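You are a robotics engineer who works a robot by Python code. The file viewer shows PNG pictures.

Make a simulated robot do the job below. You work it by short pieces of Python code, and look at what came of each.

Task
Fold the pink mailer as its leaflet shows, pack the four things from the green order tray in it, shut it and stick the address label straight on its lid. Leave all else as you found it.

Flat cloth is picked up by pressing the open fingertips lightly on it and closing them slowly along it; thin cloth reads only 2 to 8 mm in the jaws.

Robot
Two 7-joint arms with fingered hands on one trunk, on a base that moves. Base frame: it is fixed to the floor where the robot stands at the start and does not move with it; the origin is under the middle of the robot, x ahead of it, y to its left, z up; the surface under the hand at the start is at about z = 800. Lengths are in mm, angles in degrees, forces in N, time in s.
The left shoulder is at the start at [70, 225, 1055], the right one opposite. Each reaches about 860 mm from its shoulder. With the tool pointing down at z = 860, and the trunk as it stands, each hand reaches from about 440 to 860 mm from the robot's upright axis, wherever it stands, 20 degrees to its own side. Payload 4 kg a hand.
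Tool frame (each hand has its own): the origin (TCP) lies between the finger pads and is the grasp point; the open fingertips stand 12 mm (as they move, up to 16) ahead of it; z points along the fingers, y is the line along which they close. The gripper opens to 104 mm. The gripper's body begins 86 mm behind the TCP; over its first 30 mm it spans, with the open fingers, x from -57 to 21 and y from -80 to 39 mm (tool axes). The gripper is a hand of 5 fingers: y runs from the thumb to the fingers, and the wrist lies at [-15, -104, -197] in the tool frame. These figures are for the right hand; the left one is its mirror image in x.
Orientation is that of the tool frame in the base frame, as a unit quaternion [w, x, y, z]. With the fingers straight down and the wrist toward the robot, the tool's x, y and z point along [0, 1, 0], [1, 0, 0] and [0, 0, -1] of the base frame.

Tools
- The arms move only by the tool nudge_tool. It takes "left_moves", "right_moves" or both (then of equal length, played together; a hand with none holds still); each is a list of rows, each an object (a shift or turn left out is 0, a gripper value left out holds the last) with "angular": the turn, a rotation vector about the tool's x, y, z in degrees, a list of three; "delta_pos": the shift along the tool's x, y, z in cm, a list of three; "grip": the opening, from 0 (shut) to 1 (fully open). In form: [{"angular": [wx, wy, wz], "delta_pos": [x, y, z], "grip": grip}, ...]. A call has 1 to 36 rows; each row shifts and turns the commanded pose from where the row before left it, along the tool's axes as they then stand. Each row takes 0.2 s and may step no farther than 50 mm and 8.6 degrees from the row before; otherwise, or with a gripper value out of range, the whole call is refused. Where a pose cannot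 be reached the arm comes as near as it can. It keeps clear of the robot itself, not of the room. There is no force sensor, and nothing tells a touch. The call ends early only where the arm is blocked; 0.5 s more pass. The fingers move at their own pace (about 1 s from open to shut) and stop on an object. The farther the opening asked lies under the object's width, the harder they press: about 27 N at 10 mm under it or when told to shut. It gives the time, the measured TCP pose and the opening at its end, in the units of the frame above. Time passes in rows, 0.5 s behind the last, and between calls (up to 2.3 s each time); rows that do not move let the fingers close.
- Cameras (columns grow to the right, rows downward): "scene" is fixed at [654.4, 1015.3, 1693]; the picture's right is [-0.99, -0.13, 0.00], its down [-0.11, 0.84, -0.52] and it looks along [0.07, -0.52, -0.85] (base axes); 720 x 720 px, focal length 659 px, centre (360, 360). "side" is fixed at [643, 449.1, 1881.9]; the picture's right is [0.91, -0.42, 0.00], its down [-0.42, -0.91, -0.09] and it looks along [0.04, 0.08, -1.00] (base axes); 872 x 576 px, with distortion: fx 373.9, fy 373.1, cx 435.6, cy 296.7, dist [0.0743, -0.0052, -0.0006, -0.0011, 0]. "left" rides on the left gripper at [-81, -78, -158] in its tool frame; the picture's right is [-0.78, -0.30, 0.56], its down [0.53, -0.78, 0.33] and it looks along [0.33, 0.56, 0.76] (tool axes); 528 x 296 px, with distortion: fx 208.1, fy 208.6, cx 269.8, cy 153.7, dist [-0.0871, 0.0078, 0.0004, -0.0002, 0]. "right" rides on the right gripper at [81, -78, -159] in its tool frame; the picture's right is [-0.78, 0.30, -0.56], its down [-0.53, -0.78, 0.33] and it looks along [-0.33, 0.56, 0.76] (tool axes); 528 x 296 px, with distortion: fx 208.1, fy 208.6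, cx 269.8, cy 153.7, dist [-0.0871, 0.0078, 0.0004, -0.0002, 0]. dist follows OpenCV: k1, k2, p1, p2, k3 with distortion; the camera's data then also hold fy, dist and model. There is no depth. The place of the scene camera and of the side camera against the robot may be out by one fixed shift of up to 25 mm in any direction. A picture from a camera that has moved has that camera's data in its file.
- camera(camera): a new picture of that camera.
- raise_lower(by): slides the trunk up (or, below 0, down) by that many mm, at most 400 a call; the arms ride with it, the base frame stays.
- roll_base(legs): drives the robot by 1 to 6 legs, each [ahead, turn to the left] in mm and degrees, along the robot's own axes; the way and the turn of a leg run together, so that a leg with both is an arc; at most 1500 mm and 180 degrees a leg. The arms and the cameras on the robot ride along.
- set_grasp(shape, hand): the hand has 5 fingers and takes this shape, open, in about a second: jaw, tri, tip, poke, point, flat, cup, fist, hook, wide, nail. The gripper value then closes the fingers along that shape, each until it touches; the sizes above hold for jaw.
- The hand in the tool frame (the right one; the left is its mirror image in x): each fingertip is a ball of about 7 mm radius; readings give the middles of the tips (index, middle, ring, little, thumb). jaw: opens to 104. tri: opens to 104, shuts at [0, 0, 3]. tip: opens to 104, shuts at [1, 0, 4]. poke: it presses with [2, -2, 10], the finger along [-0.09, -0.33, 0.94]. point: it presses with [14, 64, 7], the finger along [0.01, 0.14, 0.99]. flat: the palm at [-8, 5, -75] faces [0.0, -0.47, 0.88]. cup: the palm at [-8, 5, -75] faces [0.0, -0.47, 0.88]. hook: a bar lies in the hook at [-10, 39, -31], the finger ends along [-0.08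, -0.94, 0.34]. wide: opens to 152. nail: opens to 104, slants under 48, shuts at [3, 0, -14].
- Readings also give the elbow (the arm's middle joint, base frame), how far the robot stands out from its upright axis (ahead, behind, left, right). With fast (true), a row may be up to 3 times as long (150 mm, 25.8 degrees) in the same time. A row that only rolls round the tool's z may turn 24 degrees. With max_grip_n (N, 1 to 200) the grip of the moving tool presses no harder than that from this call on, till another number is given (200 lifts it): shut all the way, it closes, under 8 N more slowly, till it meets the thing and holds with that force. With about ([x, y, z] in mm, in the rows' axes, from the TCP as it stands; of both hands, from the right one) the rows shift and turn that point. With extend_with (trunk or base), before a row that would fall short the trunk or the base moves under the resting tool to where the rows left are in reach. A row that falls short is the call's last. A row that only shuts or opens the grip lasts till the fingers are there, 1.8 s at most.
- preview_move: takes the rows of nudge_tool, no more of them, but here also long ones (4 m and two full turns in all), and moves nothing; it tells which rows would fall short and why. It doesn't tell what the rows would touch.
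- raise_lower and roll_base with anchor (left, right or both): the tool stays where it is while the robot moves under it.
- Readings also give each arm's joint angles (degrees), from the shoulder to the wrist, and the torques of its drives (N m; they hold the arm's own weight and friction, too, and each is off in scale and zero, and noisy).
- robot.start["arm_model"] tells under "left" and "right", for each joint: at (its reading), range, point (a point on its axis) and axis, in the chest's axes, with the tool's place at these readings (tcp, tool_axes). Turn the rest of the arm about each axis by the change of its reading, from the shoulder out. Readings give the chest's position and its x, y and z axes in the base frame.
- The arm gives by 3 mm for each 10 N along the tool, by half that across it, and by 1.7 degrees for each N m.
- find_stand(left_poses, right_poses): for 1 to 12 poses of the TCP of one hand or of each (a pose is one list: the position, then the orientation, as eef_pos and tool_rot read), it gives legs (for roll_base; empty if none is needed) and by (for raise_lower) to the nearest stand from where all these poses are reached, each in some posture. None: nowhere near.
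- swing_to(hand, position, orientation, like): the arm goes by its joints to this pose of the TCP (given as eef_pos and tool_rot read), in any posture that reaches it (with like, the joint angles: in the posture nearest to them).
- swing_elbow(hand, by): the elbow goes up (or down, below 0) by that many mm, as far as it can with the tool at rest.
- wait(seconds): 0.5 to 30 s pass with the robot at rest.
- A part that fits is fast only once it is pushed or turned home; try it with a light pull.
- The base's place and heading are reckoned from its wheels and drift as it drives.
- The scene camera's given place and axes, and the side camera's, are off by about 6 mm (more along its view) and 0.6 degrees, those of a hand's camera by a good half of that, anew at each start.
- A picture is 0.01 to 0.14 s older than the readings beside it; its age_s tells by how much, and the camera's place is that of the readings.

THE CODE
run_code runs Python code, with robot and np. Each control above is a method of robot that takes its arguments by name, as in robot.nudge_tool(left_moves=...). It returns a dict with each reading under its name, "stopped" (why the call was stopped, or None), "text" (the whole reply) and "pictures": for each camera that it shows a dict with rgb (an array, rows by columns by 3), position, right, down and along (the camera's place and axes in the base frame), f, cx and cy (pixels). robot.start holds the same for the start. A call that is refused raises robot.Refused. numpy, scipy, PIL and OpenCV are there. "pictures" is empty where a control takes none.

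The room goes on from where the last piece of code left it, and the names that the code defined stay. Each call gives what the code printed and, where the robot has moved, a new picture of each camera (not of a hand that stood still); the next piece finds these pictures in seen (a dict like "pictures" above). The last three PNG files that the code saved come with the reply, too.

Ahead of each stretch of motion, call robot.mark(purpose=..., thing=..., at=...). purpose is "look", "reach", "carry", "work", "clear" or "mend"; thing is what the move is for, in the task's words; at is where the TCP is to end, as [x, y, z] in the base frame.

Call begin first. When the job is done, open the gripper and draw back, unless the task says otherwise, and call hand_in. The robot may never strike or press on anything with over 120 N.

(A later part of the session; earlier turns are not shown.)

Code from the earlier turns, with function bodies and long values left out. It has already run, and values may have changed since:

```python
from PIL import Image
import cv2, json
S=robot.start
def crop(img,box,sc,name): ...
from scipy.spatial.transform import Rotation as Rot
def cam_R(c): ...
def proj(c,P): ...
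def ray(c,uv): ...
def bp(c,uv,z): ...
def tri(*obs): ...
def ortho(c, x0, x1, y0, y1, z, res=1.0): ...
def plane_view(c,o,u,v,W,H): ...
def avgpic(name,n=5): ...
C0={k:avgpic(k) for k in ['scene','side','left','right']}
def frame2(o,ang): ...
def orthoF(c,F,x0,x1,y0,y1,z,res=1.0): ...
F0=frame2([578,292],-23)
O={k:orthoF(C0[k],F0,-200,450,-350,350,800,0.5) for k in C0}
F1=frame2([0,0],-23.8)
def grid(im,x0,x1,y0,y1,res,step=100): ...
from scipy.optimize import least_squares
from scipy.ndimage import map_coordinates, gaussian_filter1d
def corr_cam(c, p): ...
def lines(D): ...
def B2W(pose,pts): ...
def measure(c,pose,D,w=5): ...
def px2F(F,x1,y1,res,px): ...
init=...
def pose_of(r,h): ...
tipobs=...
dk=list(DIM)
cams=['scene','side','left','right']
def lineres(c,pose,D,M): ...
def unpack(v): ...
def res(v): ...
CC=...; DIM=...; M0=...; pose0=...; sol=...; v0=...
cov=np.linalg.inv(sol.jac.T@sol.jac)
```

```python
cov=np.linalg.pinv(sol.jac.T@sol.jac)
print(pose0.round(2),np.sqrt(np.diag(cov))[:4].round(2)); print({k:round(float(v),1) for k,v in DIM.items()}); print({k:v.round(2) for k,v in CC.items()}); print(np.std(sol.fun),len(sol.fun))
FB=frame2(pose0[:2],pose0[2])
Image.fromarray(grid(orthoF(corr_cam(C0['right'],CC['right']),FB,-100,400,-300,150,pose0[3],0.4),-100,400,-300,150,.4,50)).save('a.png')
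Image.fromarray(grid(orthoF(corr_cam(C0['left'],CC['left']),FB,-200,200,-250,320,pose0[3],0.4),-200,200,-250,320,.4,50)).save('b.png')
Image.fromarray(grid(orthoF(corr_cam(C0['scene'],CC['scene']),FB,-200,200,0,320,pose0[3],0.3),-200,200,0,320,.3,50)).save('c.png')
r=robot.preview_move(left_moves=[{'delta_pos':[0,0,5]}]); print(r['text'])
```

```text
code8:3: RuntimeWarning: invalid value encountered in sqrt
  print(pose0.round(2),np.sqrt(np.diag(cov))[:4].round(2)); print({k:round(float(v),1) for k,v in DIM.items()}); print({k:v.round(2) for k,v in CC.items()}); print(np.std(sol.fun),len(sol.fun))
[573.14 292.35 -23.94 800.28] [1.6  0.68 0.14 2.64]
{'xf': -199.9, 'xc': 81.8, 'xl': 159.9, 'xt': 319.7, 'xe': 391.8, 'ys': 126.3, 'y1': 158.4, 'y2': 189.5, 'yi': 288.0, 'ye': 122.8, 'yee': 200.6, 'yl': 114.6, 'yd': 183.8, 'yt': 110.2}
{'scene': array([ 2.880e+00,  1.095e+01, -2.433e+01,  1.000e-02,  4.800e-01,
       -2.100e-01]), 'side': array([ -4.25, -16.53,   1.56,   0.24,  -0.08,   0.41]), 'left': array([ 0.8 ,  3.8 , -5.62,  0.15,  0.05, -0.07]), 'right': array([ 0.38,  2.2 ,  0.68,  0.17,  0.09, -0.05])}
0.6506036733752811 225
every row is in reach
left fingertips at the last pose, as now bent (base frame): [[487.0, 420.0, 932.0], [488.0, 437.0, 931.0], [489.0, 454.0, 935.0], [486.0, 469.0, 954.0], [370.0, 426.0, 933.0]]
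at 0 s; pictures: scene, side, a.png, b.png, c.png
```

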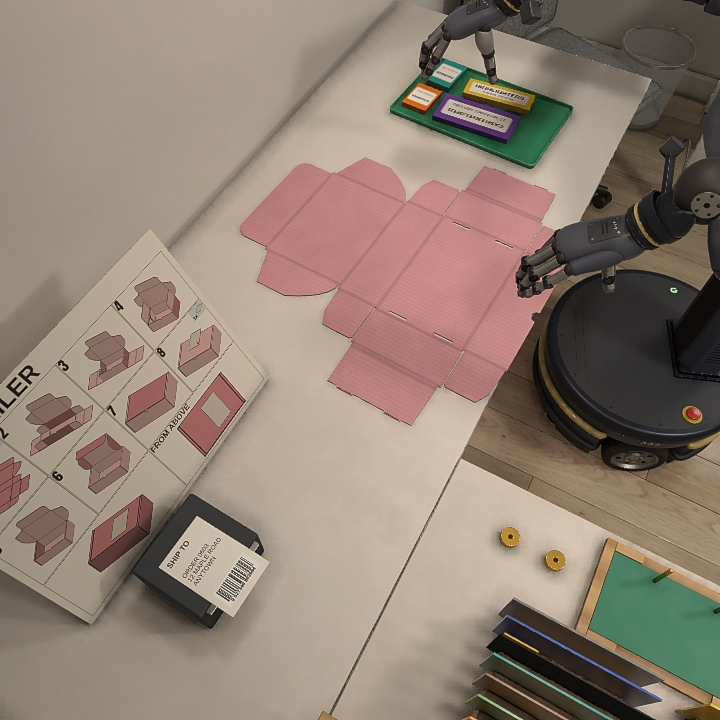

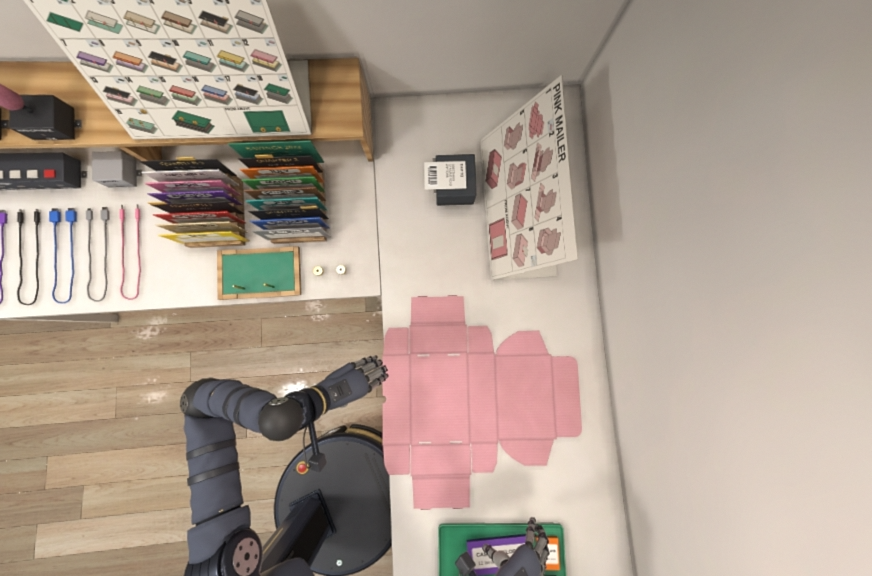

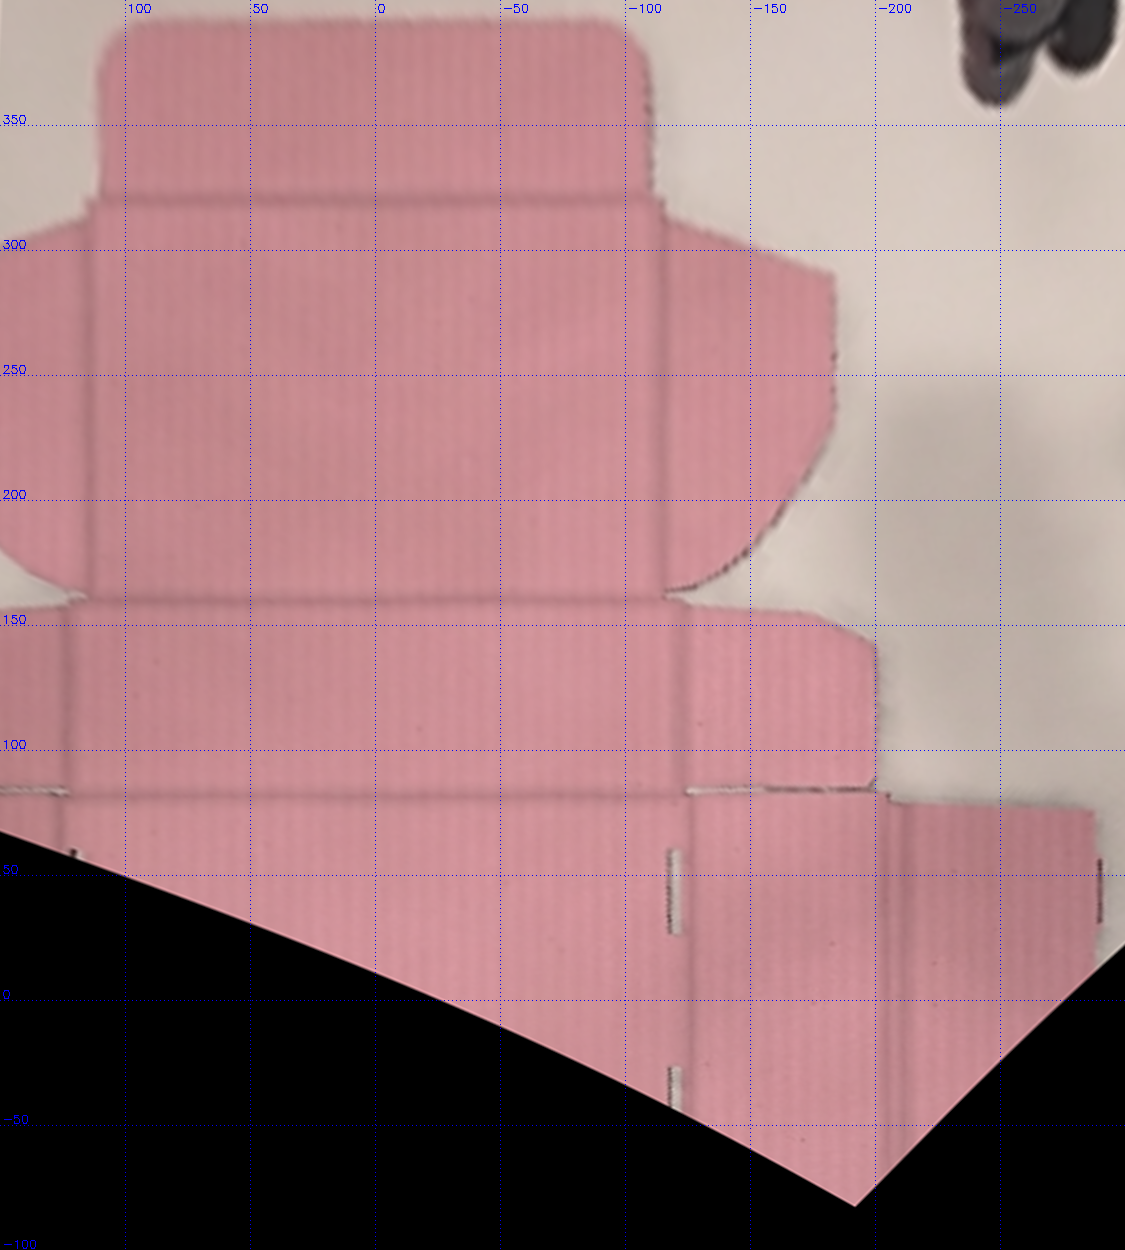

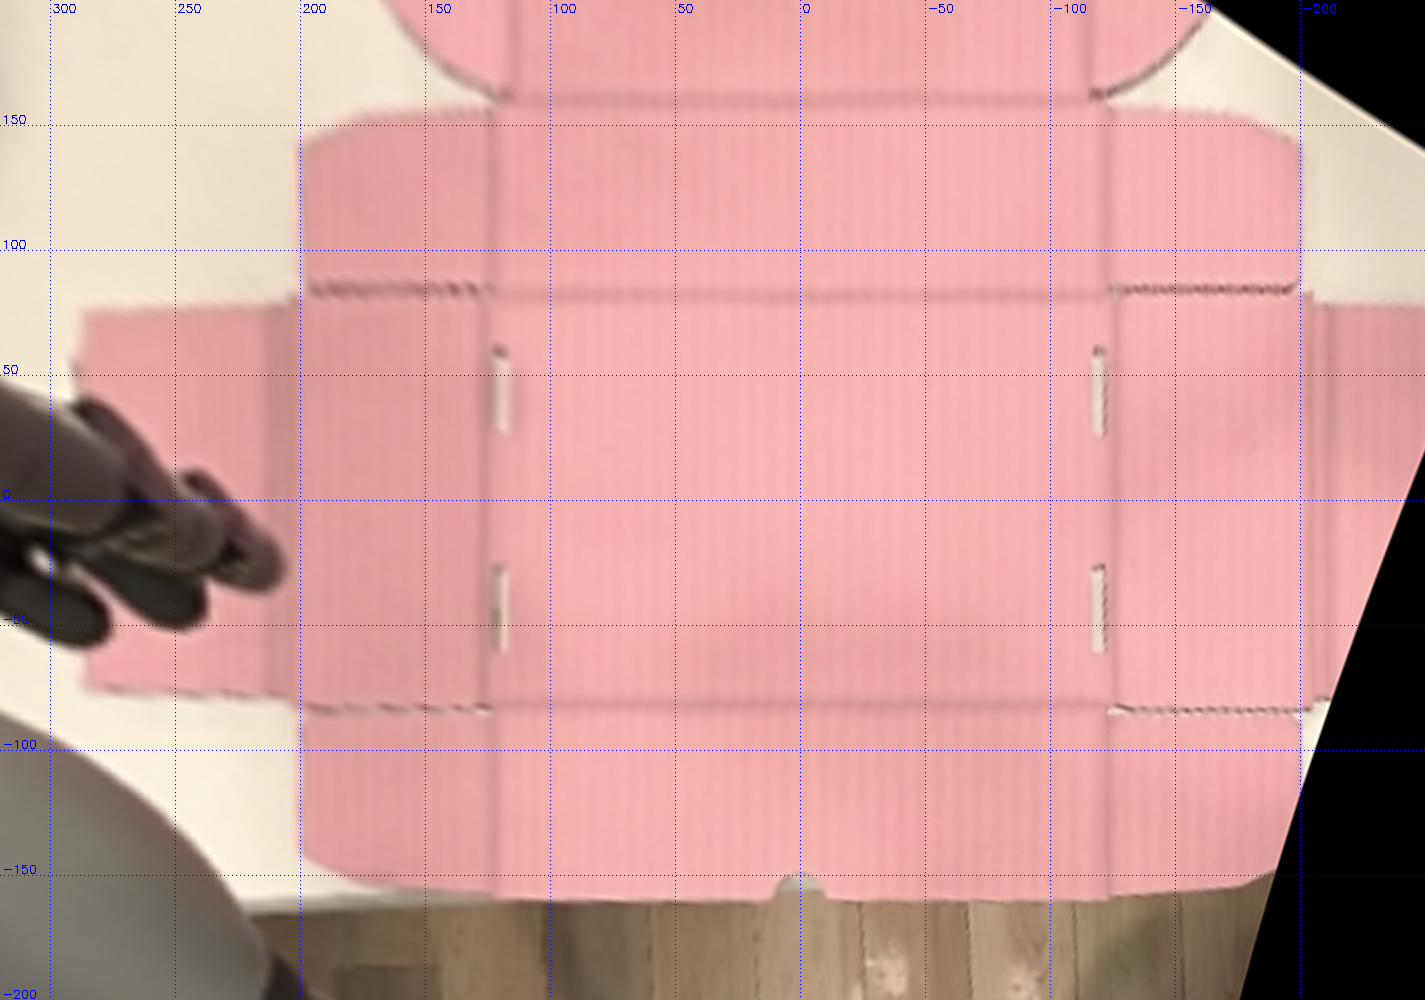

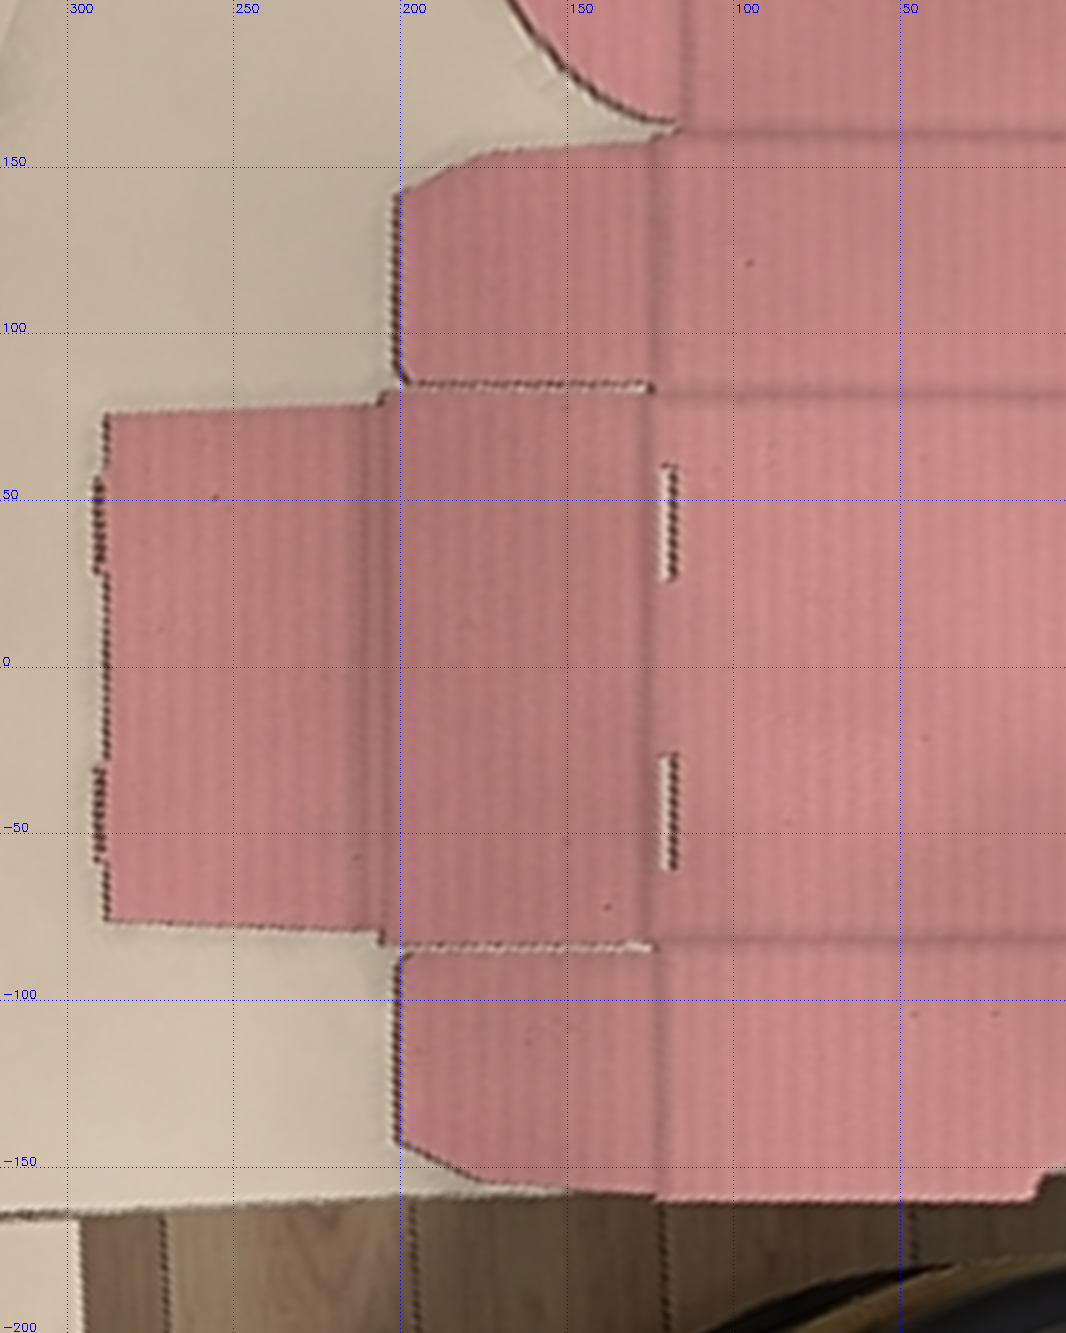

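```python
DIM.update(xf=-160.0,y1=205.0,y2=211.5)
def toolview(c,r,h,x=0,res=0.25,y0=-110,y1=130,z0=-150,z1=40):
    p,R=pose_of(r,h)
    Z,Y=np.meshgrid(np.arange(z0,z1,res),np.arange(y0,y1,res),indexing='ij')
    W=np.stack([np.full_like(Y,x),Y,Z],-1)@R.T+p
    uv=proj(c,W).astype(np.float32); X=(W-c['position'])@cam_R(c).T
    uv[(X[...,2]<=0)|(np.hypot(X[...,0],X[...,1])>2.0*X[...,2])]=-10
    im=cv2.remap(c['rgb'],uv[...,0],uv[...,1],cv2.INTER_CUBIC)
    for z in np.arange(np.ceil(z0/20)*20,z1,20):
        k=int((z-z0)/res); im[k,::4]=(0,255,0); cv2.putText(im,str(int(z)),(2,k-2),0,0.4,(0,255,0),1)
    for y in np.arange(np.ceil(y0/20)*20,y1,20):
        k=int((y-y0)/res); im[::4,k]=(0,255,0); cv2.putText(im,str(int(y)),(k+2,12),0,0.4,(0,255,0),1)
    return im
K0={k:corr_cam(C0[k],CC[k]) for k in C0}
Image.fromarray(toolview(K0['right'],S,'right',5)).save('a.png')
Image.fromarray(toolview(K0['scene'],S,'left',40,0.4,-220,130,-280,40)).save('b.png')
Image.fromarray(toolview(K0['scene'],S,'right',5,0.4,-220,130,-280,40)).save('c.png')
AM=S['arm_model']
def fk(h,q,full=False):
    m=AM[h]; R=np.eye(3); t=np.zeros(3); pts=[];axs=[]
    for i in range(7):
        a=np.array(m['axis'][i]);a=a/np.linalg.norm(a); p=np.array(m['point'][i])
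        pts.append(R@p+t);axs.append(R@a)
        th=np.radians(q[i]-m['at'][i]); Kx=np.array([[0,-a[2],a[1]],[a[2],0,-a[0]],[-a[1],a[0],0]]); Ri=np.eye(3)+np.sin(th)*Kx+(1-np.cos(th))*Kx@Kx
        t=t+R@(p-Ri@p); R=R@Ri
    P=R@np.array(m['tcp'])+t; RR=R@np.array(m['tool_axes']).T
    return (P,RR,np.array(pts),np.array(axs)) if full else (P,RR)
for h in ['left','right']:
    print(fk(h,[0,0,0,0,0,0,0],True))
crop(C0['scene']['rgb'],(440,560,720,720),4,'d.png')
print(tri((K0['scene'],[514,598]),(K0['side'],[331,232])))
```

```text
(array([  34.65530775,  209.93384073, -860.28277649]), array([[-3.47177412e-04,  7.98705087e-01, -6.01722615e-01],
       [ 9.99999940e-01,  4.09951211e-04, -3.28909881e-05],
       [ 2.20398611e-04, -6.01722582e-01, -7.98705186e-01]]), array([[ 6.98000000e+01,  1.54800000e+02,  1.00000000e-01],
       [ 6.97964710e+01,  2.24800000e+02,  1.00452072e-01],
       [ 6.98570390e+01,  2.24850527e+02, -9.89520278e+01],
       [ 8.99298162e+01,  2.24874194e+02, -3.29865546e+02],
       [ 6.99068842e+01,  2.24952095e+02, -4.29037952e+02],
       [ 6.99395275e+01,  2.24969555e+02, -6.39825283e+02],
       [ 6.98990908e+01,  2.24947424e+02, -6.94885322e+02]]), array([[ 0.00000000e+00, -9.99999980e-01, -1.99999996e-04],
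       [ 9.99999990e-01,  5.04130388e-05,  1.28736930e-04],
       [-2.41514023e-04, -2.40042284e-04,  9.99999942e-01],
       [ 2.15669457e-04, -9.99999947e-01, -2.45230181e-04],
       [-1.50277836e-04, -1.82331521e-04,  9.99999972e-01],
       [ 3.01972743e-04, -9.99999939e-01, -1.76906121e-04],
       [-1.44960855e-04, -2.00549006e-04,  9.99999969e-01]]))
(array([  34.67062679, -209.97054853, -860.34042871]), array([[-2.70801764e-05,  7.98693236e-01, -6.01738500e-01],
       [ 1.00000003e+00,  1.32520602e-04,  1.30832999e-04],
       [ 1.84186094e-04, -6.01738438e-01, -7.98693239e-01]]), array([[ 6.98000000e+01, -1.55200000e+02,  0.00000000e+00],
       [ 6.98139719e+01, -2.25199997e+02, -1.48863825e-02],
       [ 6.99056251e+01, -2.25176000e+02, -9.90797693e+01],
       [ 8.99233782e+01, -2.25125045e+02, -3.30018781e+02],
       [ 6.99026951e+01, -2.25109713e+02, -4.29262078e+02],
       [ 6.99919151e+01, -2.25079371e+02, -6.40023770e+02],
       [ 7.00077086e+01, -2.25061184e+02, -6.95003943e+02]]), array([[ 0.00000000e+00, -9.99999980e-01, -1.99999996e-04],
       [-9.99999996e-01,  4.17265043e-07, -8.63488168e-05],
       [ 1.47705432e-04,  1.01239947e-04, -9.99999984e-01],
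       [-1.65025503e-05, -9.99999986e-01, -1.67380643e-04],
       [ 1.21701961e-04,  1.22010445e-04, -9.99999985e-01],
       [-7.07789350e-05, -9.99999988e-01, -1.39108157e-04],
       [ 1.25128694e-04,  2.04839406e-04, -9.99999971e-01]]))
(array([487.32355431, 836.29504914, 865.62827894]), [array([-9.5, -1.8]), array([-4.1,  1.1])])
at 0 s; pictures: b.png, c.png, d.png
```

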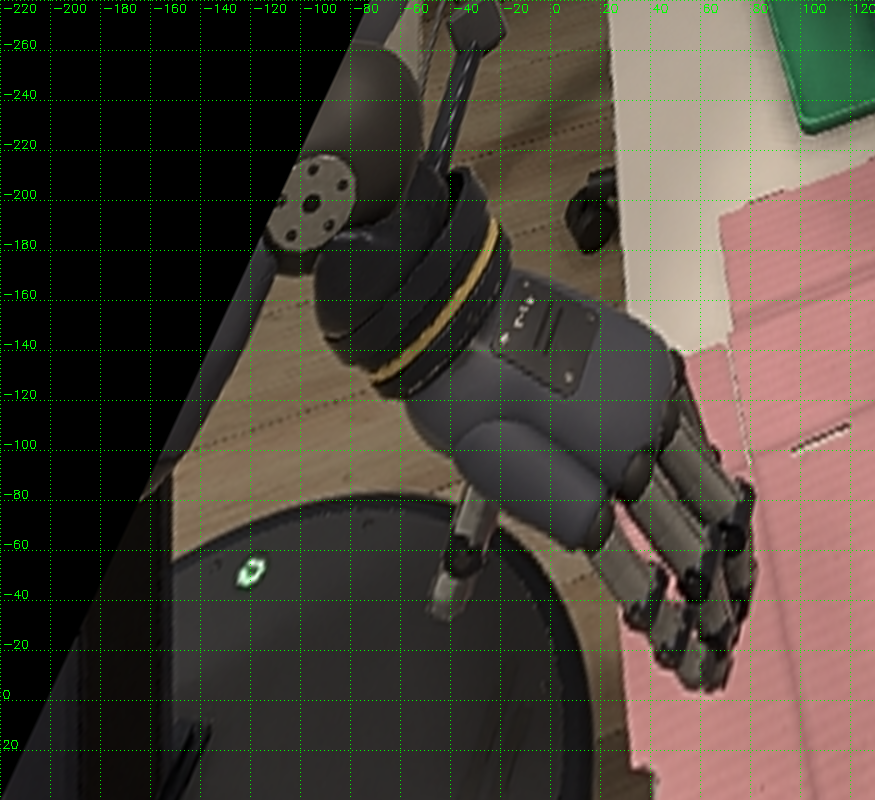

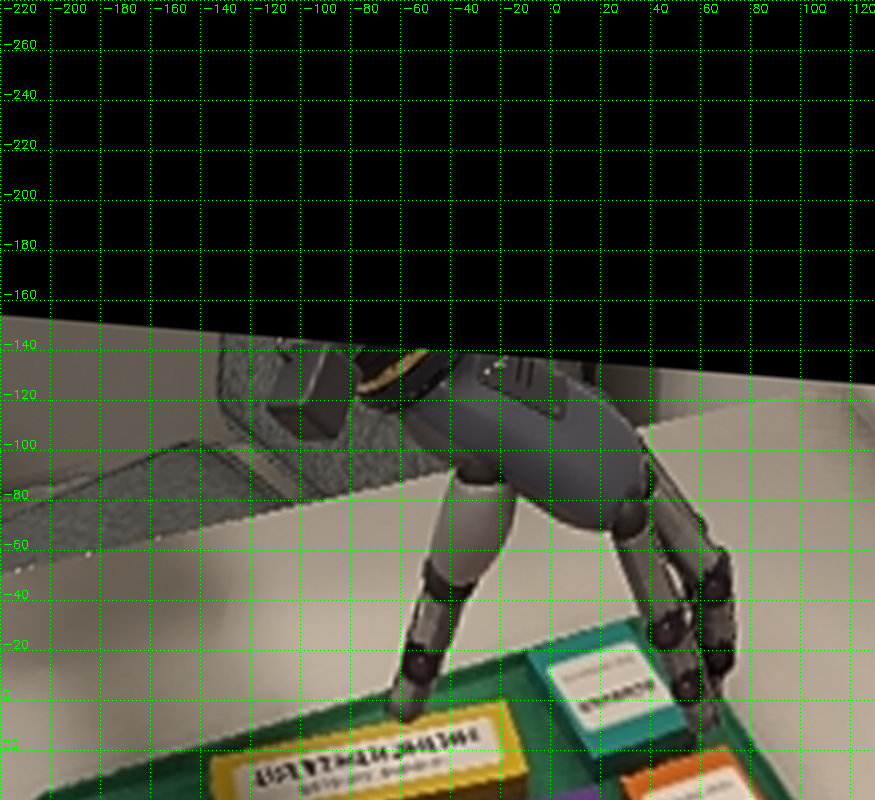

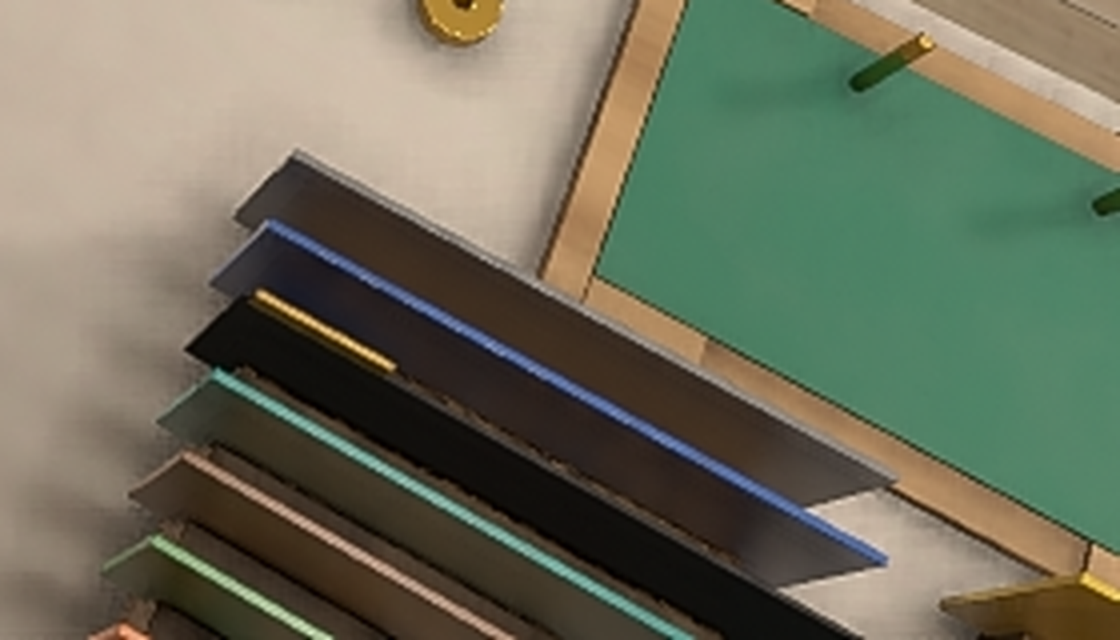

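```python
# ---------- hand model (right hand, tool frame) ----------
MCP=np.array([[10,30,-80],[-9,33,-84],[-28,30,-82],[-45,20,-76]],float)
LEN=np.array([[47,25,17.5],[50,28,18.5],[47,26,18],[40,21,16]],float)
def finger(i,tip):
    m=MCP[i]; d=tip-m; L=LEN[i]; r=np.linalg.norm(d)
    best=None
    ps=np.radians(np.arange(0,110,1.0)); ex=L[0]+L[1]*np.cos(ps)+L[2]*np.cos(1.7*ps); ey=L[1]*np.sin(ps)+L[2]*np.sin(1.7*ps)
    k=np.argmin(abs(np.hypot(ex,ey)-r)); p=ps[k]; a0=-np.arctan2(ey[k],ex[k])
    u=d/r; w=np.cross([1,0,0],u); w/=np.linalg.norm(w)   # palm side
    dirv=lambda a:u*np.cos(a)+w*np.sin(a)
    P1=m+L[0]*dirv(a0); P2=P1+L[1]*dirv(a0+p)
    return [(m,P1,11,9.5),(P1,P2,9.5,8.5),(P2,tip,8.5,7)]
def hand_caps(tips):
    tips=np.array(tips,float); caps=[]
    for i in range(4): caps+=finger(i,tips[i])
    c=np.array([3,-27,-92.]); t=tips[4]; d=t-c; r=np.linalg.norm(d); u=d/r; w=np.cross([1,0,0],u); b=np.sqrt(max(102**2-r*r,0))*0.4
    m1=c+d*0.5+w*b; m2=c+d*0.8+w*b*0.6
    caps+=[(c,m1,17,12),(m1,m2,10,9),(m2,t,9,7.5)]
    for x,m in zip([3,-10,-22,-33],MCP): caps.append((np.array([x,-38,-120.]),m+[0,-6,-6],19,15))
    return caps
def arm_caps():
    w=np.array([-15,-104,-197.]); a=np.array([0,.602,.7985])
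    caps=[(w,w+a*55,46,44)]
    caps+=[(np.array([20,-66,-152.]),np.array([81,-78,-159.]),7,7),(np.array([84,-84,-167.]),np.array([84,-84,-167.]),24,24)]
    return caps
JO=np.array([[6,59,3],[-11,59,4],[-28,60,0],[-43,57,-19],[0,-60,2]],float); JS=np.array([[6,7,4],[-11,7,4],[-27,8,0],[-42,10,-12],[0,-8,3]],float)
def jawtips(g): 
    t=JS+(JO-JS)*g; t[:,2]+=4*g*(1-g)*2.5; return t
def spheres(h,tips,step=6):
    out=[];tag=[]
    names=[f'{f}{j}' for f in 'IMRL' for j in (1,2,3)]+['T1','T2','T3']+['palm']*4+['wrist','rod','cam']
    for (a,b,r0,r1),nm in zip(hand_caps(tips)+arm_caps(),names):
        n=max(1,int(np.linalg.norm(b-a)/step))
        for s in np.linspace(0,1,n+1): out.append(np.r_[a+(b-a)*s,r0+(r1-r0)*s]); tag.append(nm)
    out=np.array(out)
    if h=='left': out[:,0]*=-1
    return out,np.array(tag)
def draw_hand(im,c,h,p,R,tips,sc=1,off=(0,0),col=(0,255,0)):
    sp,tag=spheres(h,tips,12); W=sp[:,:3]@R.T+p; uv=(proj(c,W)+0.5-off)*sc; d=(W-c['position'])@c['along']
    for (u,v),r,dd in zip(uv,sp[:,3],d):
        if dd>30: cv2.circle(im,(int(u),int(v)),int(r*c['f']/dd*sc),col,1)
def zoom(c,box,sc):
    im=Image.fromarray(c['rgb']).crop(box); return np.array(im.resize((int(im.width*sc),int(im.height*sc)),Image.LANCZOS))
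ims=[]
for k,h,box,sc in [('scene','left',(500,130,720,320),4),('side','left',(250,340,400,480),5.5),('scene','right',(400,0,560,100),6)]:
    im=zoom(K0[k],box,sc); draw_hand(im,K0[k],h,*pose_of(S,h),JO,sc,box[:2]); ims.append(im)
for n,im in zip('ab',ims): Image.fromarray(im).save(n+'.png')
Image.fromarray(grid(orthoF(K0['scene'],FB,-220,420,-760,760,800,1.0),-220,420,-760,760,1.0,100)).save('c.png')
```

```text
at 0 s; pictures: a.png, b.png, c.png
```

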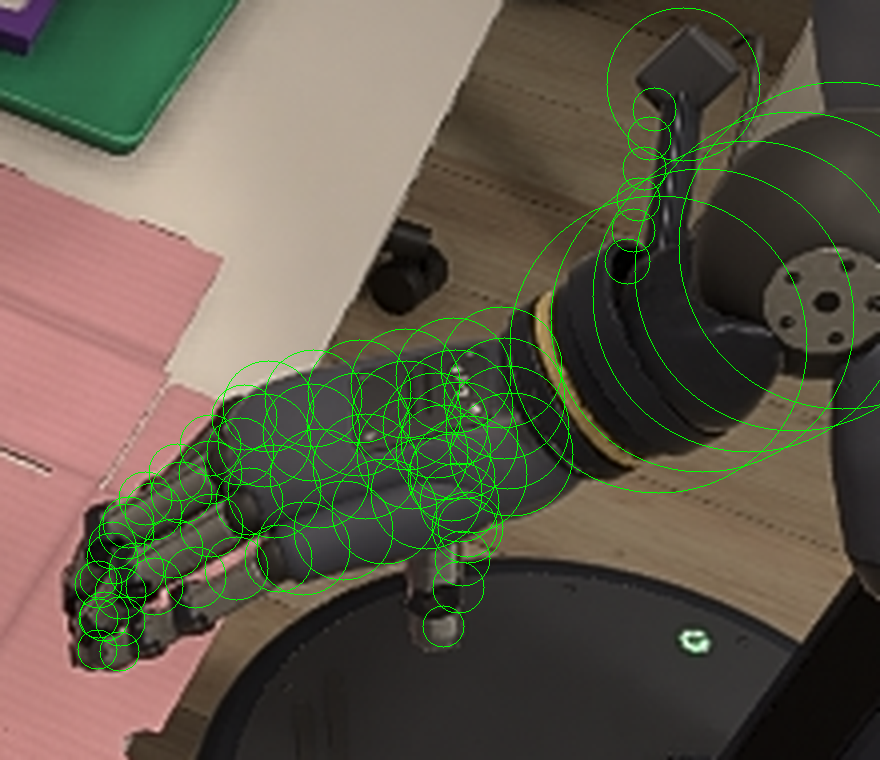

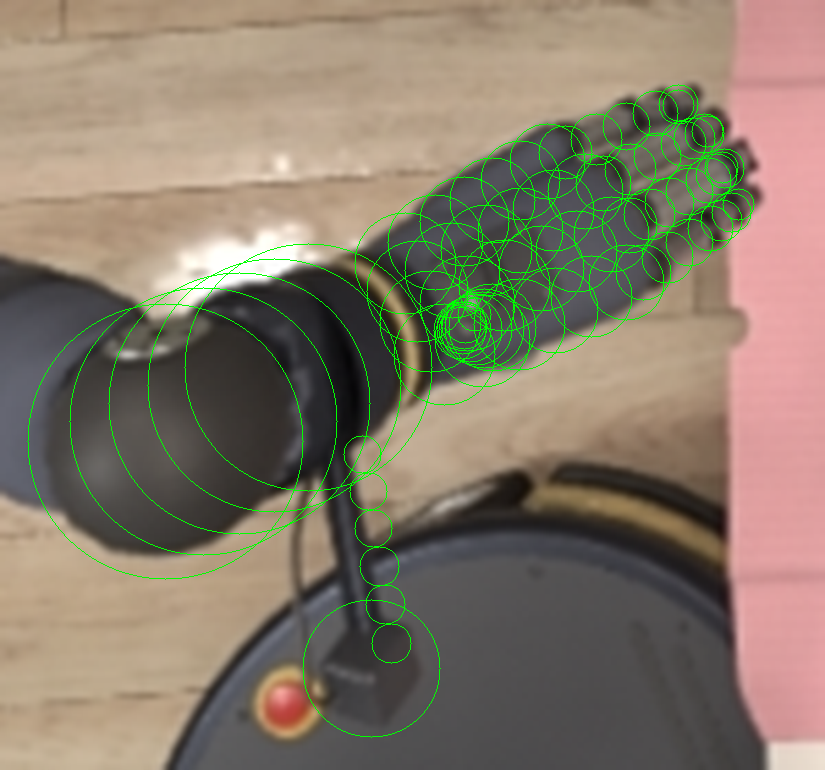

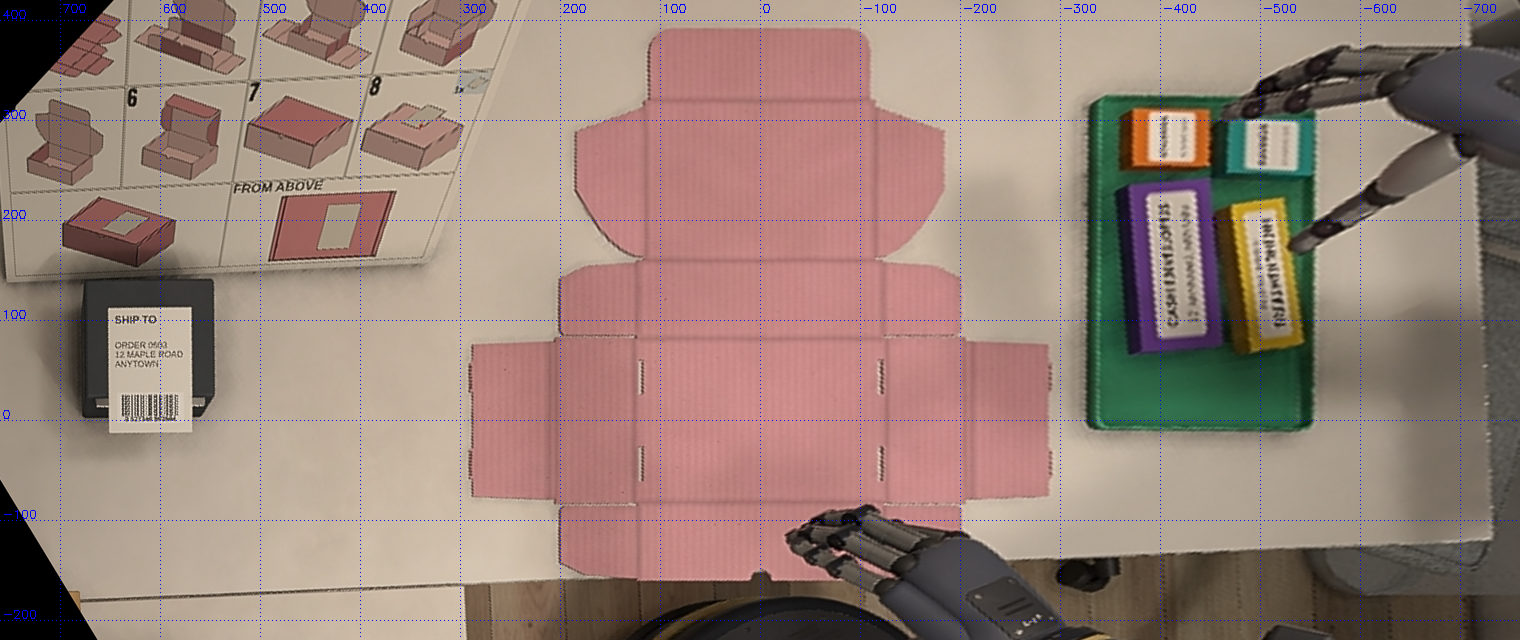

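```python
def Rx(a): a=np.radians(a); return np.array([[1,0,0],[0,np.cos(a),-np.sin(a)],[0,np.sin(a),np.cos(a)]])
def Ry(a): a=np.radians(a); return np.array([[np.cos(a),0,np.sin(a)],[0,1,0],[-np.sin(a),0,np.cos(a)]])
def Rz(a): a=np.radians(a); return np.array([[np.cos(a),-np.sin(a),0],[np.sin(a),np.cos(a),0],[0,0,1]])
def H(R=np.eye(3),p=(0,0,0)): M=np.eye(4); M[:3,:3]=R; M[:3,3]=p; return M
def about(R,p): p=np.array(p,float); return H(R,p-R@p)
def ap(M,P): return np.asarray(P,float)@M[:3,:3].T+M[:3,3]
DOWN=np.array([[0,1,0],[1,0,0],[0,0,-1.]])
def rect(x0,x1,y0,y1): return [(x0,y0),(x1,y0),(x1,y1),(x0,y1)]
def panels(A,M=np.eye(4)):
    g=lambda k:A.get(k,0); out={}
    out['base']=(M,rect(-81.8,81.8,-126.3,126.3))
    Mf=M@about(Ry(g('front')),(-81.8,0,0)); out['front']=(Mf,rect(-160,-81.8,-122.8,122.8))
    Mb=M@about(Ry(-g('back')),(81.8,0,0)); out['back']=(Mb,rect(81.8,159.9,-122.8,122.8))
    Ml=Mb@about(Ry(-g('lid')),(159.9,0,0)); out['lid']=(Ml,rect(159.9,319.7,-114.6,114.6))
    out['tuck']=(Ml@about(Ry(-g('tuck')),(319.7,0,0)),[(319.7,-110),(375,-110),(387,-105),(391.8,-93),(391.8,93),(387,105),(375,110),(319.7,110)])
    for s,n in((1,'L'),(-1,'R')):
        ear=[(84.5,122.8),(84.5,197),(88,200.6),(142,200.6),(154.5,176),(158,122.8)]
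        out['fe'+n]=(Mf@about(Rx(s*g('fe'+n)),(0,s*122.8,0)),[(-x,s*y) for x,y in ear])
        out['be'+n]=(Mb@about(Rx(s*g('be'+n)),(0,s*122.8,0)),[(x,s*y) for x,y in ear])
        out['dust'+n]=(Ml@about(Rx(s*g('dust'+n)),(0,s*114.6,0)),[(x,s*y) for x,y in [(163,114.6),(166,130),(180,150),(200,165),(232,183.8),(290,183.8),(313,114.6)]])
        M1=M@about(Rx(s*g('out'+n)),(0,s*126.3,0)); out['out'+n]=(M1,[(x,s*y) for x,y in rect(-82.7,82.7,126.3,205)])
        M2=M1@about(Rx(s*g('in'+n)/2),(0,s*205,0)); out['br'+n]=(M2,[(x,s*y) for x,y in rect(-79,79,205,211.5)])
        M3=M2@about(Rx(s*g('in'+n)/2),(0,s*211.5,0)); out['in'+n]=(M3,[(x,s*y) for x,y in [(-79,211.5),(79,211.5),(76,288),(-76,288)]])
    return out
def poly_dist(P,M,poly):
    Q=(P-M[:3,3])@M[:3,:3]; v=np.array(poly,float); w=np.roll(v,-1,0); e=w-v
    d=Q[:,None,:2]-v; t=np.clip((d*e).sum(-1)/(e*e).sum(-1),0,1); d2=np.linalg.norm(d-t[...,None]*e,axis=-1).min(1)
    cr=e[:,0]*d[...,1]-e[:,1]*d[...,0]; ins=(cr>=0).all(1)|(cr<=0).all(1); d2[ins]=0
    return np.hypot(d2,Q[:,2])-0.75
def clear(h,T,tips,pan,thr=8,table=True):
    # T: tool pose in table frame (z=0 table top, table at x>0)
    sp,tag=spheres(h,tips); P=ap(T,sp[:,:3]); out={}
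    for k,(M,poly) in pan.items():
        d=poly_dist(P,M,poly)-sp[:,3]
        for t in np.unique(tag[d<thr]): out[(k,str(t))]=round(float(d[tag==t].min()),1)
    if table:
        dz=np.where(P[:,2]>0,P[:,2],np.minimum(P[:,2]+40,0)); d=np.minimum(np.hypot(np.minimum(P[:,0],0),dz),np.hypot(np.minimum(P[:,1]-302,0),dz))-sp[:,3]
        for t in np.unique(tag[d<thr]): out[('table',str(t))]=round(float(d[tag==t].min()),1)
    return ' '.join(f'{a}/{b}:{v}' for (a,b),v in out.items())
def ik(h,Tc,q0,wq=0.002):
    lo,hi=np.array(AM[h]['range']).T; q=np.array(q0,float)
    for it in range(80):
        P,R,pts,axs=fk(h,q,True); e=np.r_[Tc[:3,3]-P,200*Rot.from_matrix(Tc[:3,:3]@R.T).as_rotvec()]
        if np.linalg.norm(e)<0.05: break
        J=np.vstack([np.cross(axs,P-pts).T,200*axs.T]); 
        dq=np.degrees(J.T@np.linalg.solve(J@J.T+200*np.eye(6),e)); dq*=min(1,15/abs(dq).max()); q=np.clip(q+dq,lo+1,hi-1)
    return q,np.linalg.norm(e),pts
rng=np.random.default_rng(0)
def iks(h,Tc,n=14):
    lo,hi=np.array(AM[h]['range']).T; sols=[]
    for i in range(n):
        q0=np.array([rng.uniform(-20,90),rng.uniform(10,90),rng.uniform(-60,40),rng.uniform(40,120),rng.uniform(-120,120),rng.uniform(-100,100),rng.uniform(-120,120)])
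        q,e,pts=ik(h,Tc,q0)
        if e<1: sols.append((min((q-lo).min(),(hi-q).min()),q.round(),pts[3].round()))
    return sorted(sols,key=lambda s:-s[0])
def place(R,tool_pt,world_pt): return H(R,np.array(world_pt,float)-R@np.array(tool_pt,float))
FT=frame2(B2W(pose0,[-151.5,0,0])[:2]+0,pose0[2]+2.4); c=(np.r_[pose0[:2],0]-FT[0])@FT[1]; FT=frame2((FT[0]+FT[1]@[0,c[1],0])[:2],pose0[2]+2.4)
print(FT,'robot in T',(-FT[0])@FT[1])
def mailer_pose(xc,yc,tilt): return about(Ry(-tilt),(0,0,0))@H(np.eye(3),(xc,yc,0.75))
def straddle(M,back,pitch,a=39,r=62,y=-98,g=1):
    # right hand behind the back wall; wall frame: u=along wall outward(r), v=+y, n=inner normal
    Mb=M@about(Ry(-back),(81.8,0,0))
    R0=np.array([[1,0,0],[0,0,1],[0,-1,0.]])  # x=+r, y=-n, z=+y
    R=Rz(pitch)@R0@Rx(a)
    return Mb@place(R,jawtips(g)[0],(81.8+r,y,-7.75))
for tilt,back,pitch in [(30,0,10),(30,0,20),(15,25,20),(0,50,25),(0,90,30),(0,120,30)]:
    M=mailer_pose(44,-10,tilt); T=straddle(M,back,pitch)
    print(tilt,back,pitch,'wrist',ap(T,[-15,-104,-197]).round(),clear('right',T,JO,panels({'back':back},M)))
    for D in (380,430):
        s=iks('right',H(p=(D,30,800-1130))@T); print('   ',D,s[:2])
```

```text
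(array([432.34721547, 347.92698988,   0.        ]), array([[ 0.93016236,  0.36714846,  0.        ],
       [-0.36714846,  0.93016236,  0.        ],
       [ 0.        ,  0.        ,  1.        ]])) robot in T [-274.4122453  -482.36420332    0.        ]
30 0 10 wrist [ 187. -366.  101.] back/I3:-0.0 back/M3:-0.6 back/R3:2.7
    380 [(np.float64(27.476111888653733), array([  38.,   31.,  -33.,   66.,  -50.,   88., -119.]), array([ 261., -388., -215.])), (np.float64(24.970478982773187), array([  36.,   29.,  -27.,   66.,  -55.,   90., -117.]), array([ 259., -377., -225.]))]
    430 [(np.float64(24.090956133775677), array([  51.,   28.,  -45.,   47.,  -44.,   91., -127.]), array([ 312., -365., -176.])), (np.float64(22.996062053889858), array([  50.,   27.,  -41.,   47.,  -47.,   92., -126.]), array([ 311., -361., -182.]))]
30 0 20 wrist [ 225. -358.  123.] back/I3:-0.0 back/M3:-0.6 back/R3:2.7 beR/R3:7.8
    380 [(np.float64(27.794821369953084), array([  63.,   37.,  -77.,   56.,  -24.,   87., -133.]), array([ 317., -408., -121.])), (np.float64(22.7910052066446), array([ 53.,  33., -54.,  56., 139., -92.,  55.]), array([ 305., -393., -162.]))]
    430 [(np.float64(13.901845314799601), array([  65.,   23.,  -66.,   29.,  146., -101.,   46.]), array([ 355., -335., -126.])), (np.float64(12.828749768160819), array([  63.,   22.,  -59.,   29.,  -40.,  102., -133.]), array([ 354., -332., -132.]))]
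15 25 20 wrist [ 226. -358.  112.] back/I3:-0.0 back/M3:-0.6 back/R3:2.7 beR/R3:7.8
    380 [(np.float64(26.662141876460566), array([  56.,   34.,  -64.,   54.,  -37.,   88., -139.]), array([ 310., -396., -149.])), (np.float64(19.265688409057674), array([  48.,   28.,  -40.,   54.,  -56.,   96., -132.]), array([ 299., -370., -189.]))]
    430 [(np.float64(14.324755781305441), array([  64.,   20.,  -64.,   25.,  -40.,  101., -146.]), array([ 358., -323., -129.])), (np.float64(13.914281266678202), array([  64.,   20.,  -61.,   25.,  -42.,  101., -145.]), array([ 357., -322., -131.]))]
0 50 25 wrist [ 229. -351.  113.] back/I3:0.0 back/M3:-0.6 back/R3:2.7 beR/R3:5.9 table/L1:-6.2 table/L2:-6.2 table/L3:-6.1 table/R1:4.5 table/R2:4.5 table/R3:6.0
    380 [(np.float64(20.029858882298342), array([ 49.,  28., -43.,  54., 120., -95.,  38.]), array([ 304., -370., -184.])), (np.float64(20.023271299373135), array([ 61.,  35., -73.,  54., 144., -86.,  29.]), array([ 319., -396., -133.]))]
    430 [(np.float64(14.667082115022566), array([  66.,   19.,  -71.,   23.,  -40.,   99., -157.]), array([ 363., -316., -123.])), (np.float64(12.039141792271849), array([  62.,   17.,  -46.,   23.,  117., -103.,   26.]), array([ 358., -307., -139.]))]
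0 90 30 wrist [ 133. -342.  174.] back/I3:0.0 back/M3:-0.6 back/R3:2.7 beR/R3:4.4
    380 [(np.float64(41.460111181730426), array([ 36.,  43., -37.,  91., 108., -74.,  22.]), array([ 232., -439., -193.])), (np.float64(20.955136706256738), array([ 27.,  25., -11.,  91.,  88., -94.,  25.]), array([ 224., -359., -260.]))]
    430 [(np.float64(31.53082166196515), array([ 40.,  32., -29.,  78., 100., -83.,  19.]), array([ 266., -391., -208.])), (np.float64(28.429019277667493), array([ 38.,  29., -25.,  78.,  97., -87.,  20.]), array([ 265., -379., -218.]))]
0 120 30 wrist [  45. -342.  154.] back/I3:-0.0 back/M3:-0.6 back/R3:2.7 beR/R3:4.4
    380 [(np.float64(35.32827569912013), array([ 20.,  50., -30., 109., 101., -53.,   1.]), array([ 160., -471., -202.])), (np.float64(28.717953145785145), array([  86.,   62., -118.,  109.,  -13.,   22.,  135.]), array([ 240., -508.,  -21.]))]
    430 [(np.float64(37.790623207544414), array([ 19.,  27., -10.,  98.,  85., -77.,  -1.]), array([ 186., -371., -273.])), (np.float64(36.08951705984721), array([ 53.,  57., -71.,  98., 128., -38., -14.]), array([ 229., -492., -113.]))]
at 0 s; pictures: none, as the robot has not moved
```

```python
def ori(h,yaw,pitch,roll=0):
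    s=1 if h=='right' else -1
    return Rz(s*yaw)@Ry(-pitch)@Rx(s*roll)@DOWN
def tp(h,p): p=np.array(p,float).copy(); p[...,0]*=(1 if h=='right' else -1); return p
def nat(h,Tc,n=16):
    s=[x for x in iks(h,Tc,n)]
    out=[]
    lo,hi=np.array(AM[h]['range']).T
    for m,q,e in s:
        if q[5]>0:
            q=q.copy(); q[4]=(q[4]+360)%360-180; q[5]*=-1; q[6]=(q[6]+360)%360-180
        out.append((round(float(min((q-lo).min(),(hi-q).min()))),q.astype(int).tolist(),e.astype(int).tolist()))
    return sorted(out,key=lambda s:-s[0])[:1]
M=mailer_pose(44,-10,0)
tests={
 'hold0':('left',place(ori('left',20,0),(0,0,0),(120,20,12))),
 'hold1':('left',place(ori('left',20,0),(0,0,0),(12,10,12))),
 'rock':('left',about(Ry(-30),(0,0,0))@place(ori('left',20,0),(0,0,0),(12,10,12))),
 'front0':('right',place(ori('right',45,55),JO[1],(-112,-90,-12))),
 'front1':('right',place(ori('right',45,35),JO[1],(-10,-70,55))),
 'sideR0':('right',place(ori('right',30,55),JO[1],(-30,-260,-12))),
 'sideR1':('right',place(ori('right',90,45),JO[1],(44,-145,130))),
 'sideR2':('right',place(ori('right',90,0),(0,0,0),(32,-133,28))),
 'sideL0':('left',place(ori('left',20,45),tp('left',JO[1]),(-30,230,-12))),
 'sideL1':('left',place(ori('left',90,45),tp('left',JO[1]),(44,125,130))),
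 'sideL2':('left',place(ori('left',90,0),(0,0,0),(32,113,28))),
 'strad0':('right',straddle(mailer_pose(44,-10,30),0,12)),
 'strad2':('right',straddle(M,120,30)),
 'purple':('right',place(ori('right',90,0),(0,0,0),(290,-415,15))),
 'teal':('right',place(ori('right',0,0),(0,0,0),(400,-510,15))),
 'label':('left',place(ori('left',0,70),(0,0,0),(170,590,70))),
}
for D,zc in [(390,1130),(390,1200),(430,1130)]:
    print('D',D,'chest',zc)
    for k,(h,T) in tests.items(): print('  ',k,nat(h,H(p=(D,30,800-zc))@T))
```

```text
D 390 chest 1130
   hold0 [(31, [56, 33, -73, 113, 33, -76, 55], [311, 390, -154])]
   hold1 [(13, [92, 29, -119, 131, 32, -70, 100], [366, 371, -2])]
   rock [(7, [18, 32, -71, 137, -31, -80, 53], [166, 385, -272])]
   front0 [(25, [-22, 55, -57, 119, -134, -39, 146], [3, -487, -190])]
   front1 [(2, [12, 63, -66, 142, -30, -31, 69], [111, -511, -160])]
   sideR0 [(24, [-42, 4, 23, 112, 123, -53, -112], [-135, -255, -258])]
   sideR1 [(36, [12, 40, -8, 102, 121, -79, -72], [142, -435, -245])]
   sideR2 [(30, [63, 51, -76, 114, 92, -58, -35], [270, -469, -98])]
   sideL0 [(22, [8, 80, -89, 122, -94, -64, 139], [81, 546, -76])]
   sideL1 [(31, [11, 42, -4, 98, 124, -84, -74], [136, 445, -238])]
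   sideL2 [(30, [68, 58, -82, 114, 99, -55, -42], [250, 493, -70])]
   strad0 [(27, [45, 33, -42, 61, 135, -88, 57], [281, -392, -192])]
   strad2 [(37, [34, 58, -51, 107, 114, -42, -5], [186, -496, -149])]
   purple []
   teal []
   label [(48, [17, 25, 52, 62, 110, -58, -100], [167, 377, -277])]
D 390 chest 1200
   hold0 [(38, [62, 34, -90, 106, 29, -63, 66], [321, 390, -136])]
   hold1 [(20, [63, 34, -103, 124, 18, -74, 84], [321, 395, -132])]
   rock [(18, [-12, 20, -46, 126, -39, -52, 37], [17, 323, -311])]
   front0 [(21, [-14, 50, -66, 103, -137, -47, 151], [23, -465, -223])]
   front1 [(14, [-3, 56, -56, 130, -41, -20, 71], [70, -488, -201])]
   sideR0 [(28, [-37, 5, 19, 96, 130, -57, -124], [-111, -263, -274])]
   sideR1 [(31, [15, 49, -28, 94, 133, -69, -91], [145, -470, -209])]
   sideR2 [(36, [27, 36, -39, 108, 72, -78, -46], [208, -407, -239])]
   sideL0 [(28, [-2, 70, -79, 108, -99, -62, 144], [70, 527, -134])]
   sideL1 [(35, [10, 45, -14, 90, 128, -80, -88], [130, 455, -230])]
   sideL2 [(36, [31, 46, -45, 108, 81, -71, -49], [205, 452, -198])]
   strad0 [(24, [45, 28, -49, 47, 137, -91, 45], [290, -369, -200])]
   strad2 [(46, [9, 30, -13, 98, 88, -69, -9], [135, -385, -282])]
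   purple []
   teal []
   label [(42, [27, 23, 70, 44, 95, -72, -113], [211, 370, -261])]
D 430 chest 1130
   hold0 [(40, [84, 32, -104, 104, 45, -57, 70], [359, 382, -34])]
   hold1 [(19, [56, 35, -79, 125, 29, -82, 66], [307, 396, -154])]
   rock [(12, [24, 32, -70, 132, -25, -77, 55], [194, 386, -261])]
   front0 [(27, [-12, 56, -62, 117, -127, -38, 145], [36, -489, -196])]
   front1 [(7, [39, 63, -88, 137, -33, -33, 83], [174, -512, -128])]
   sideR0 [(30, [-36, 8, 20, 110, 122, -48, -109], [-107, -276, -275])]
   sideR1 [(37, [22, 44, -20, 94, 127, -75, -77], [180, -449, -217])]
   sideR2 [(39, [58, 45, -67, 105, 91, -65, -40], [281, -448, -123])]
   sideL0 [(23, [-37, 70, -29, 121, -99, -42, 141], [9, 531, -110])]
   sideL1 [(29, [24, 51, -24, 90, 135, -76, -83], [174, 476, -188])]
   sideL2 [(39, [54, 50, -61, 105, 94, -68, -46], [257, 466, -126])]
   strad0 [(23, [54, 27, -50, 44, 139, -92, 52], [321, -363, -165])]
   strad2 [(46, [33, 49, -43, 98, 109, -51, -4], [206, -467, -180])]
   purple []
   teal []
   label [(30, [16, 34, 33, 53, 134, -48, -111], [161, 417, -253])]
at 0 s; pictures: none, as the robot has not moved
```

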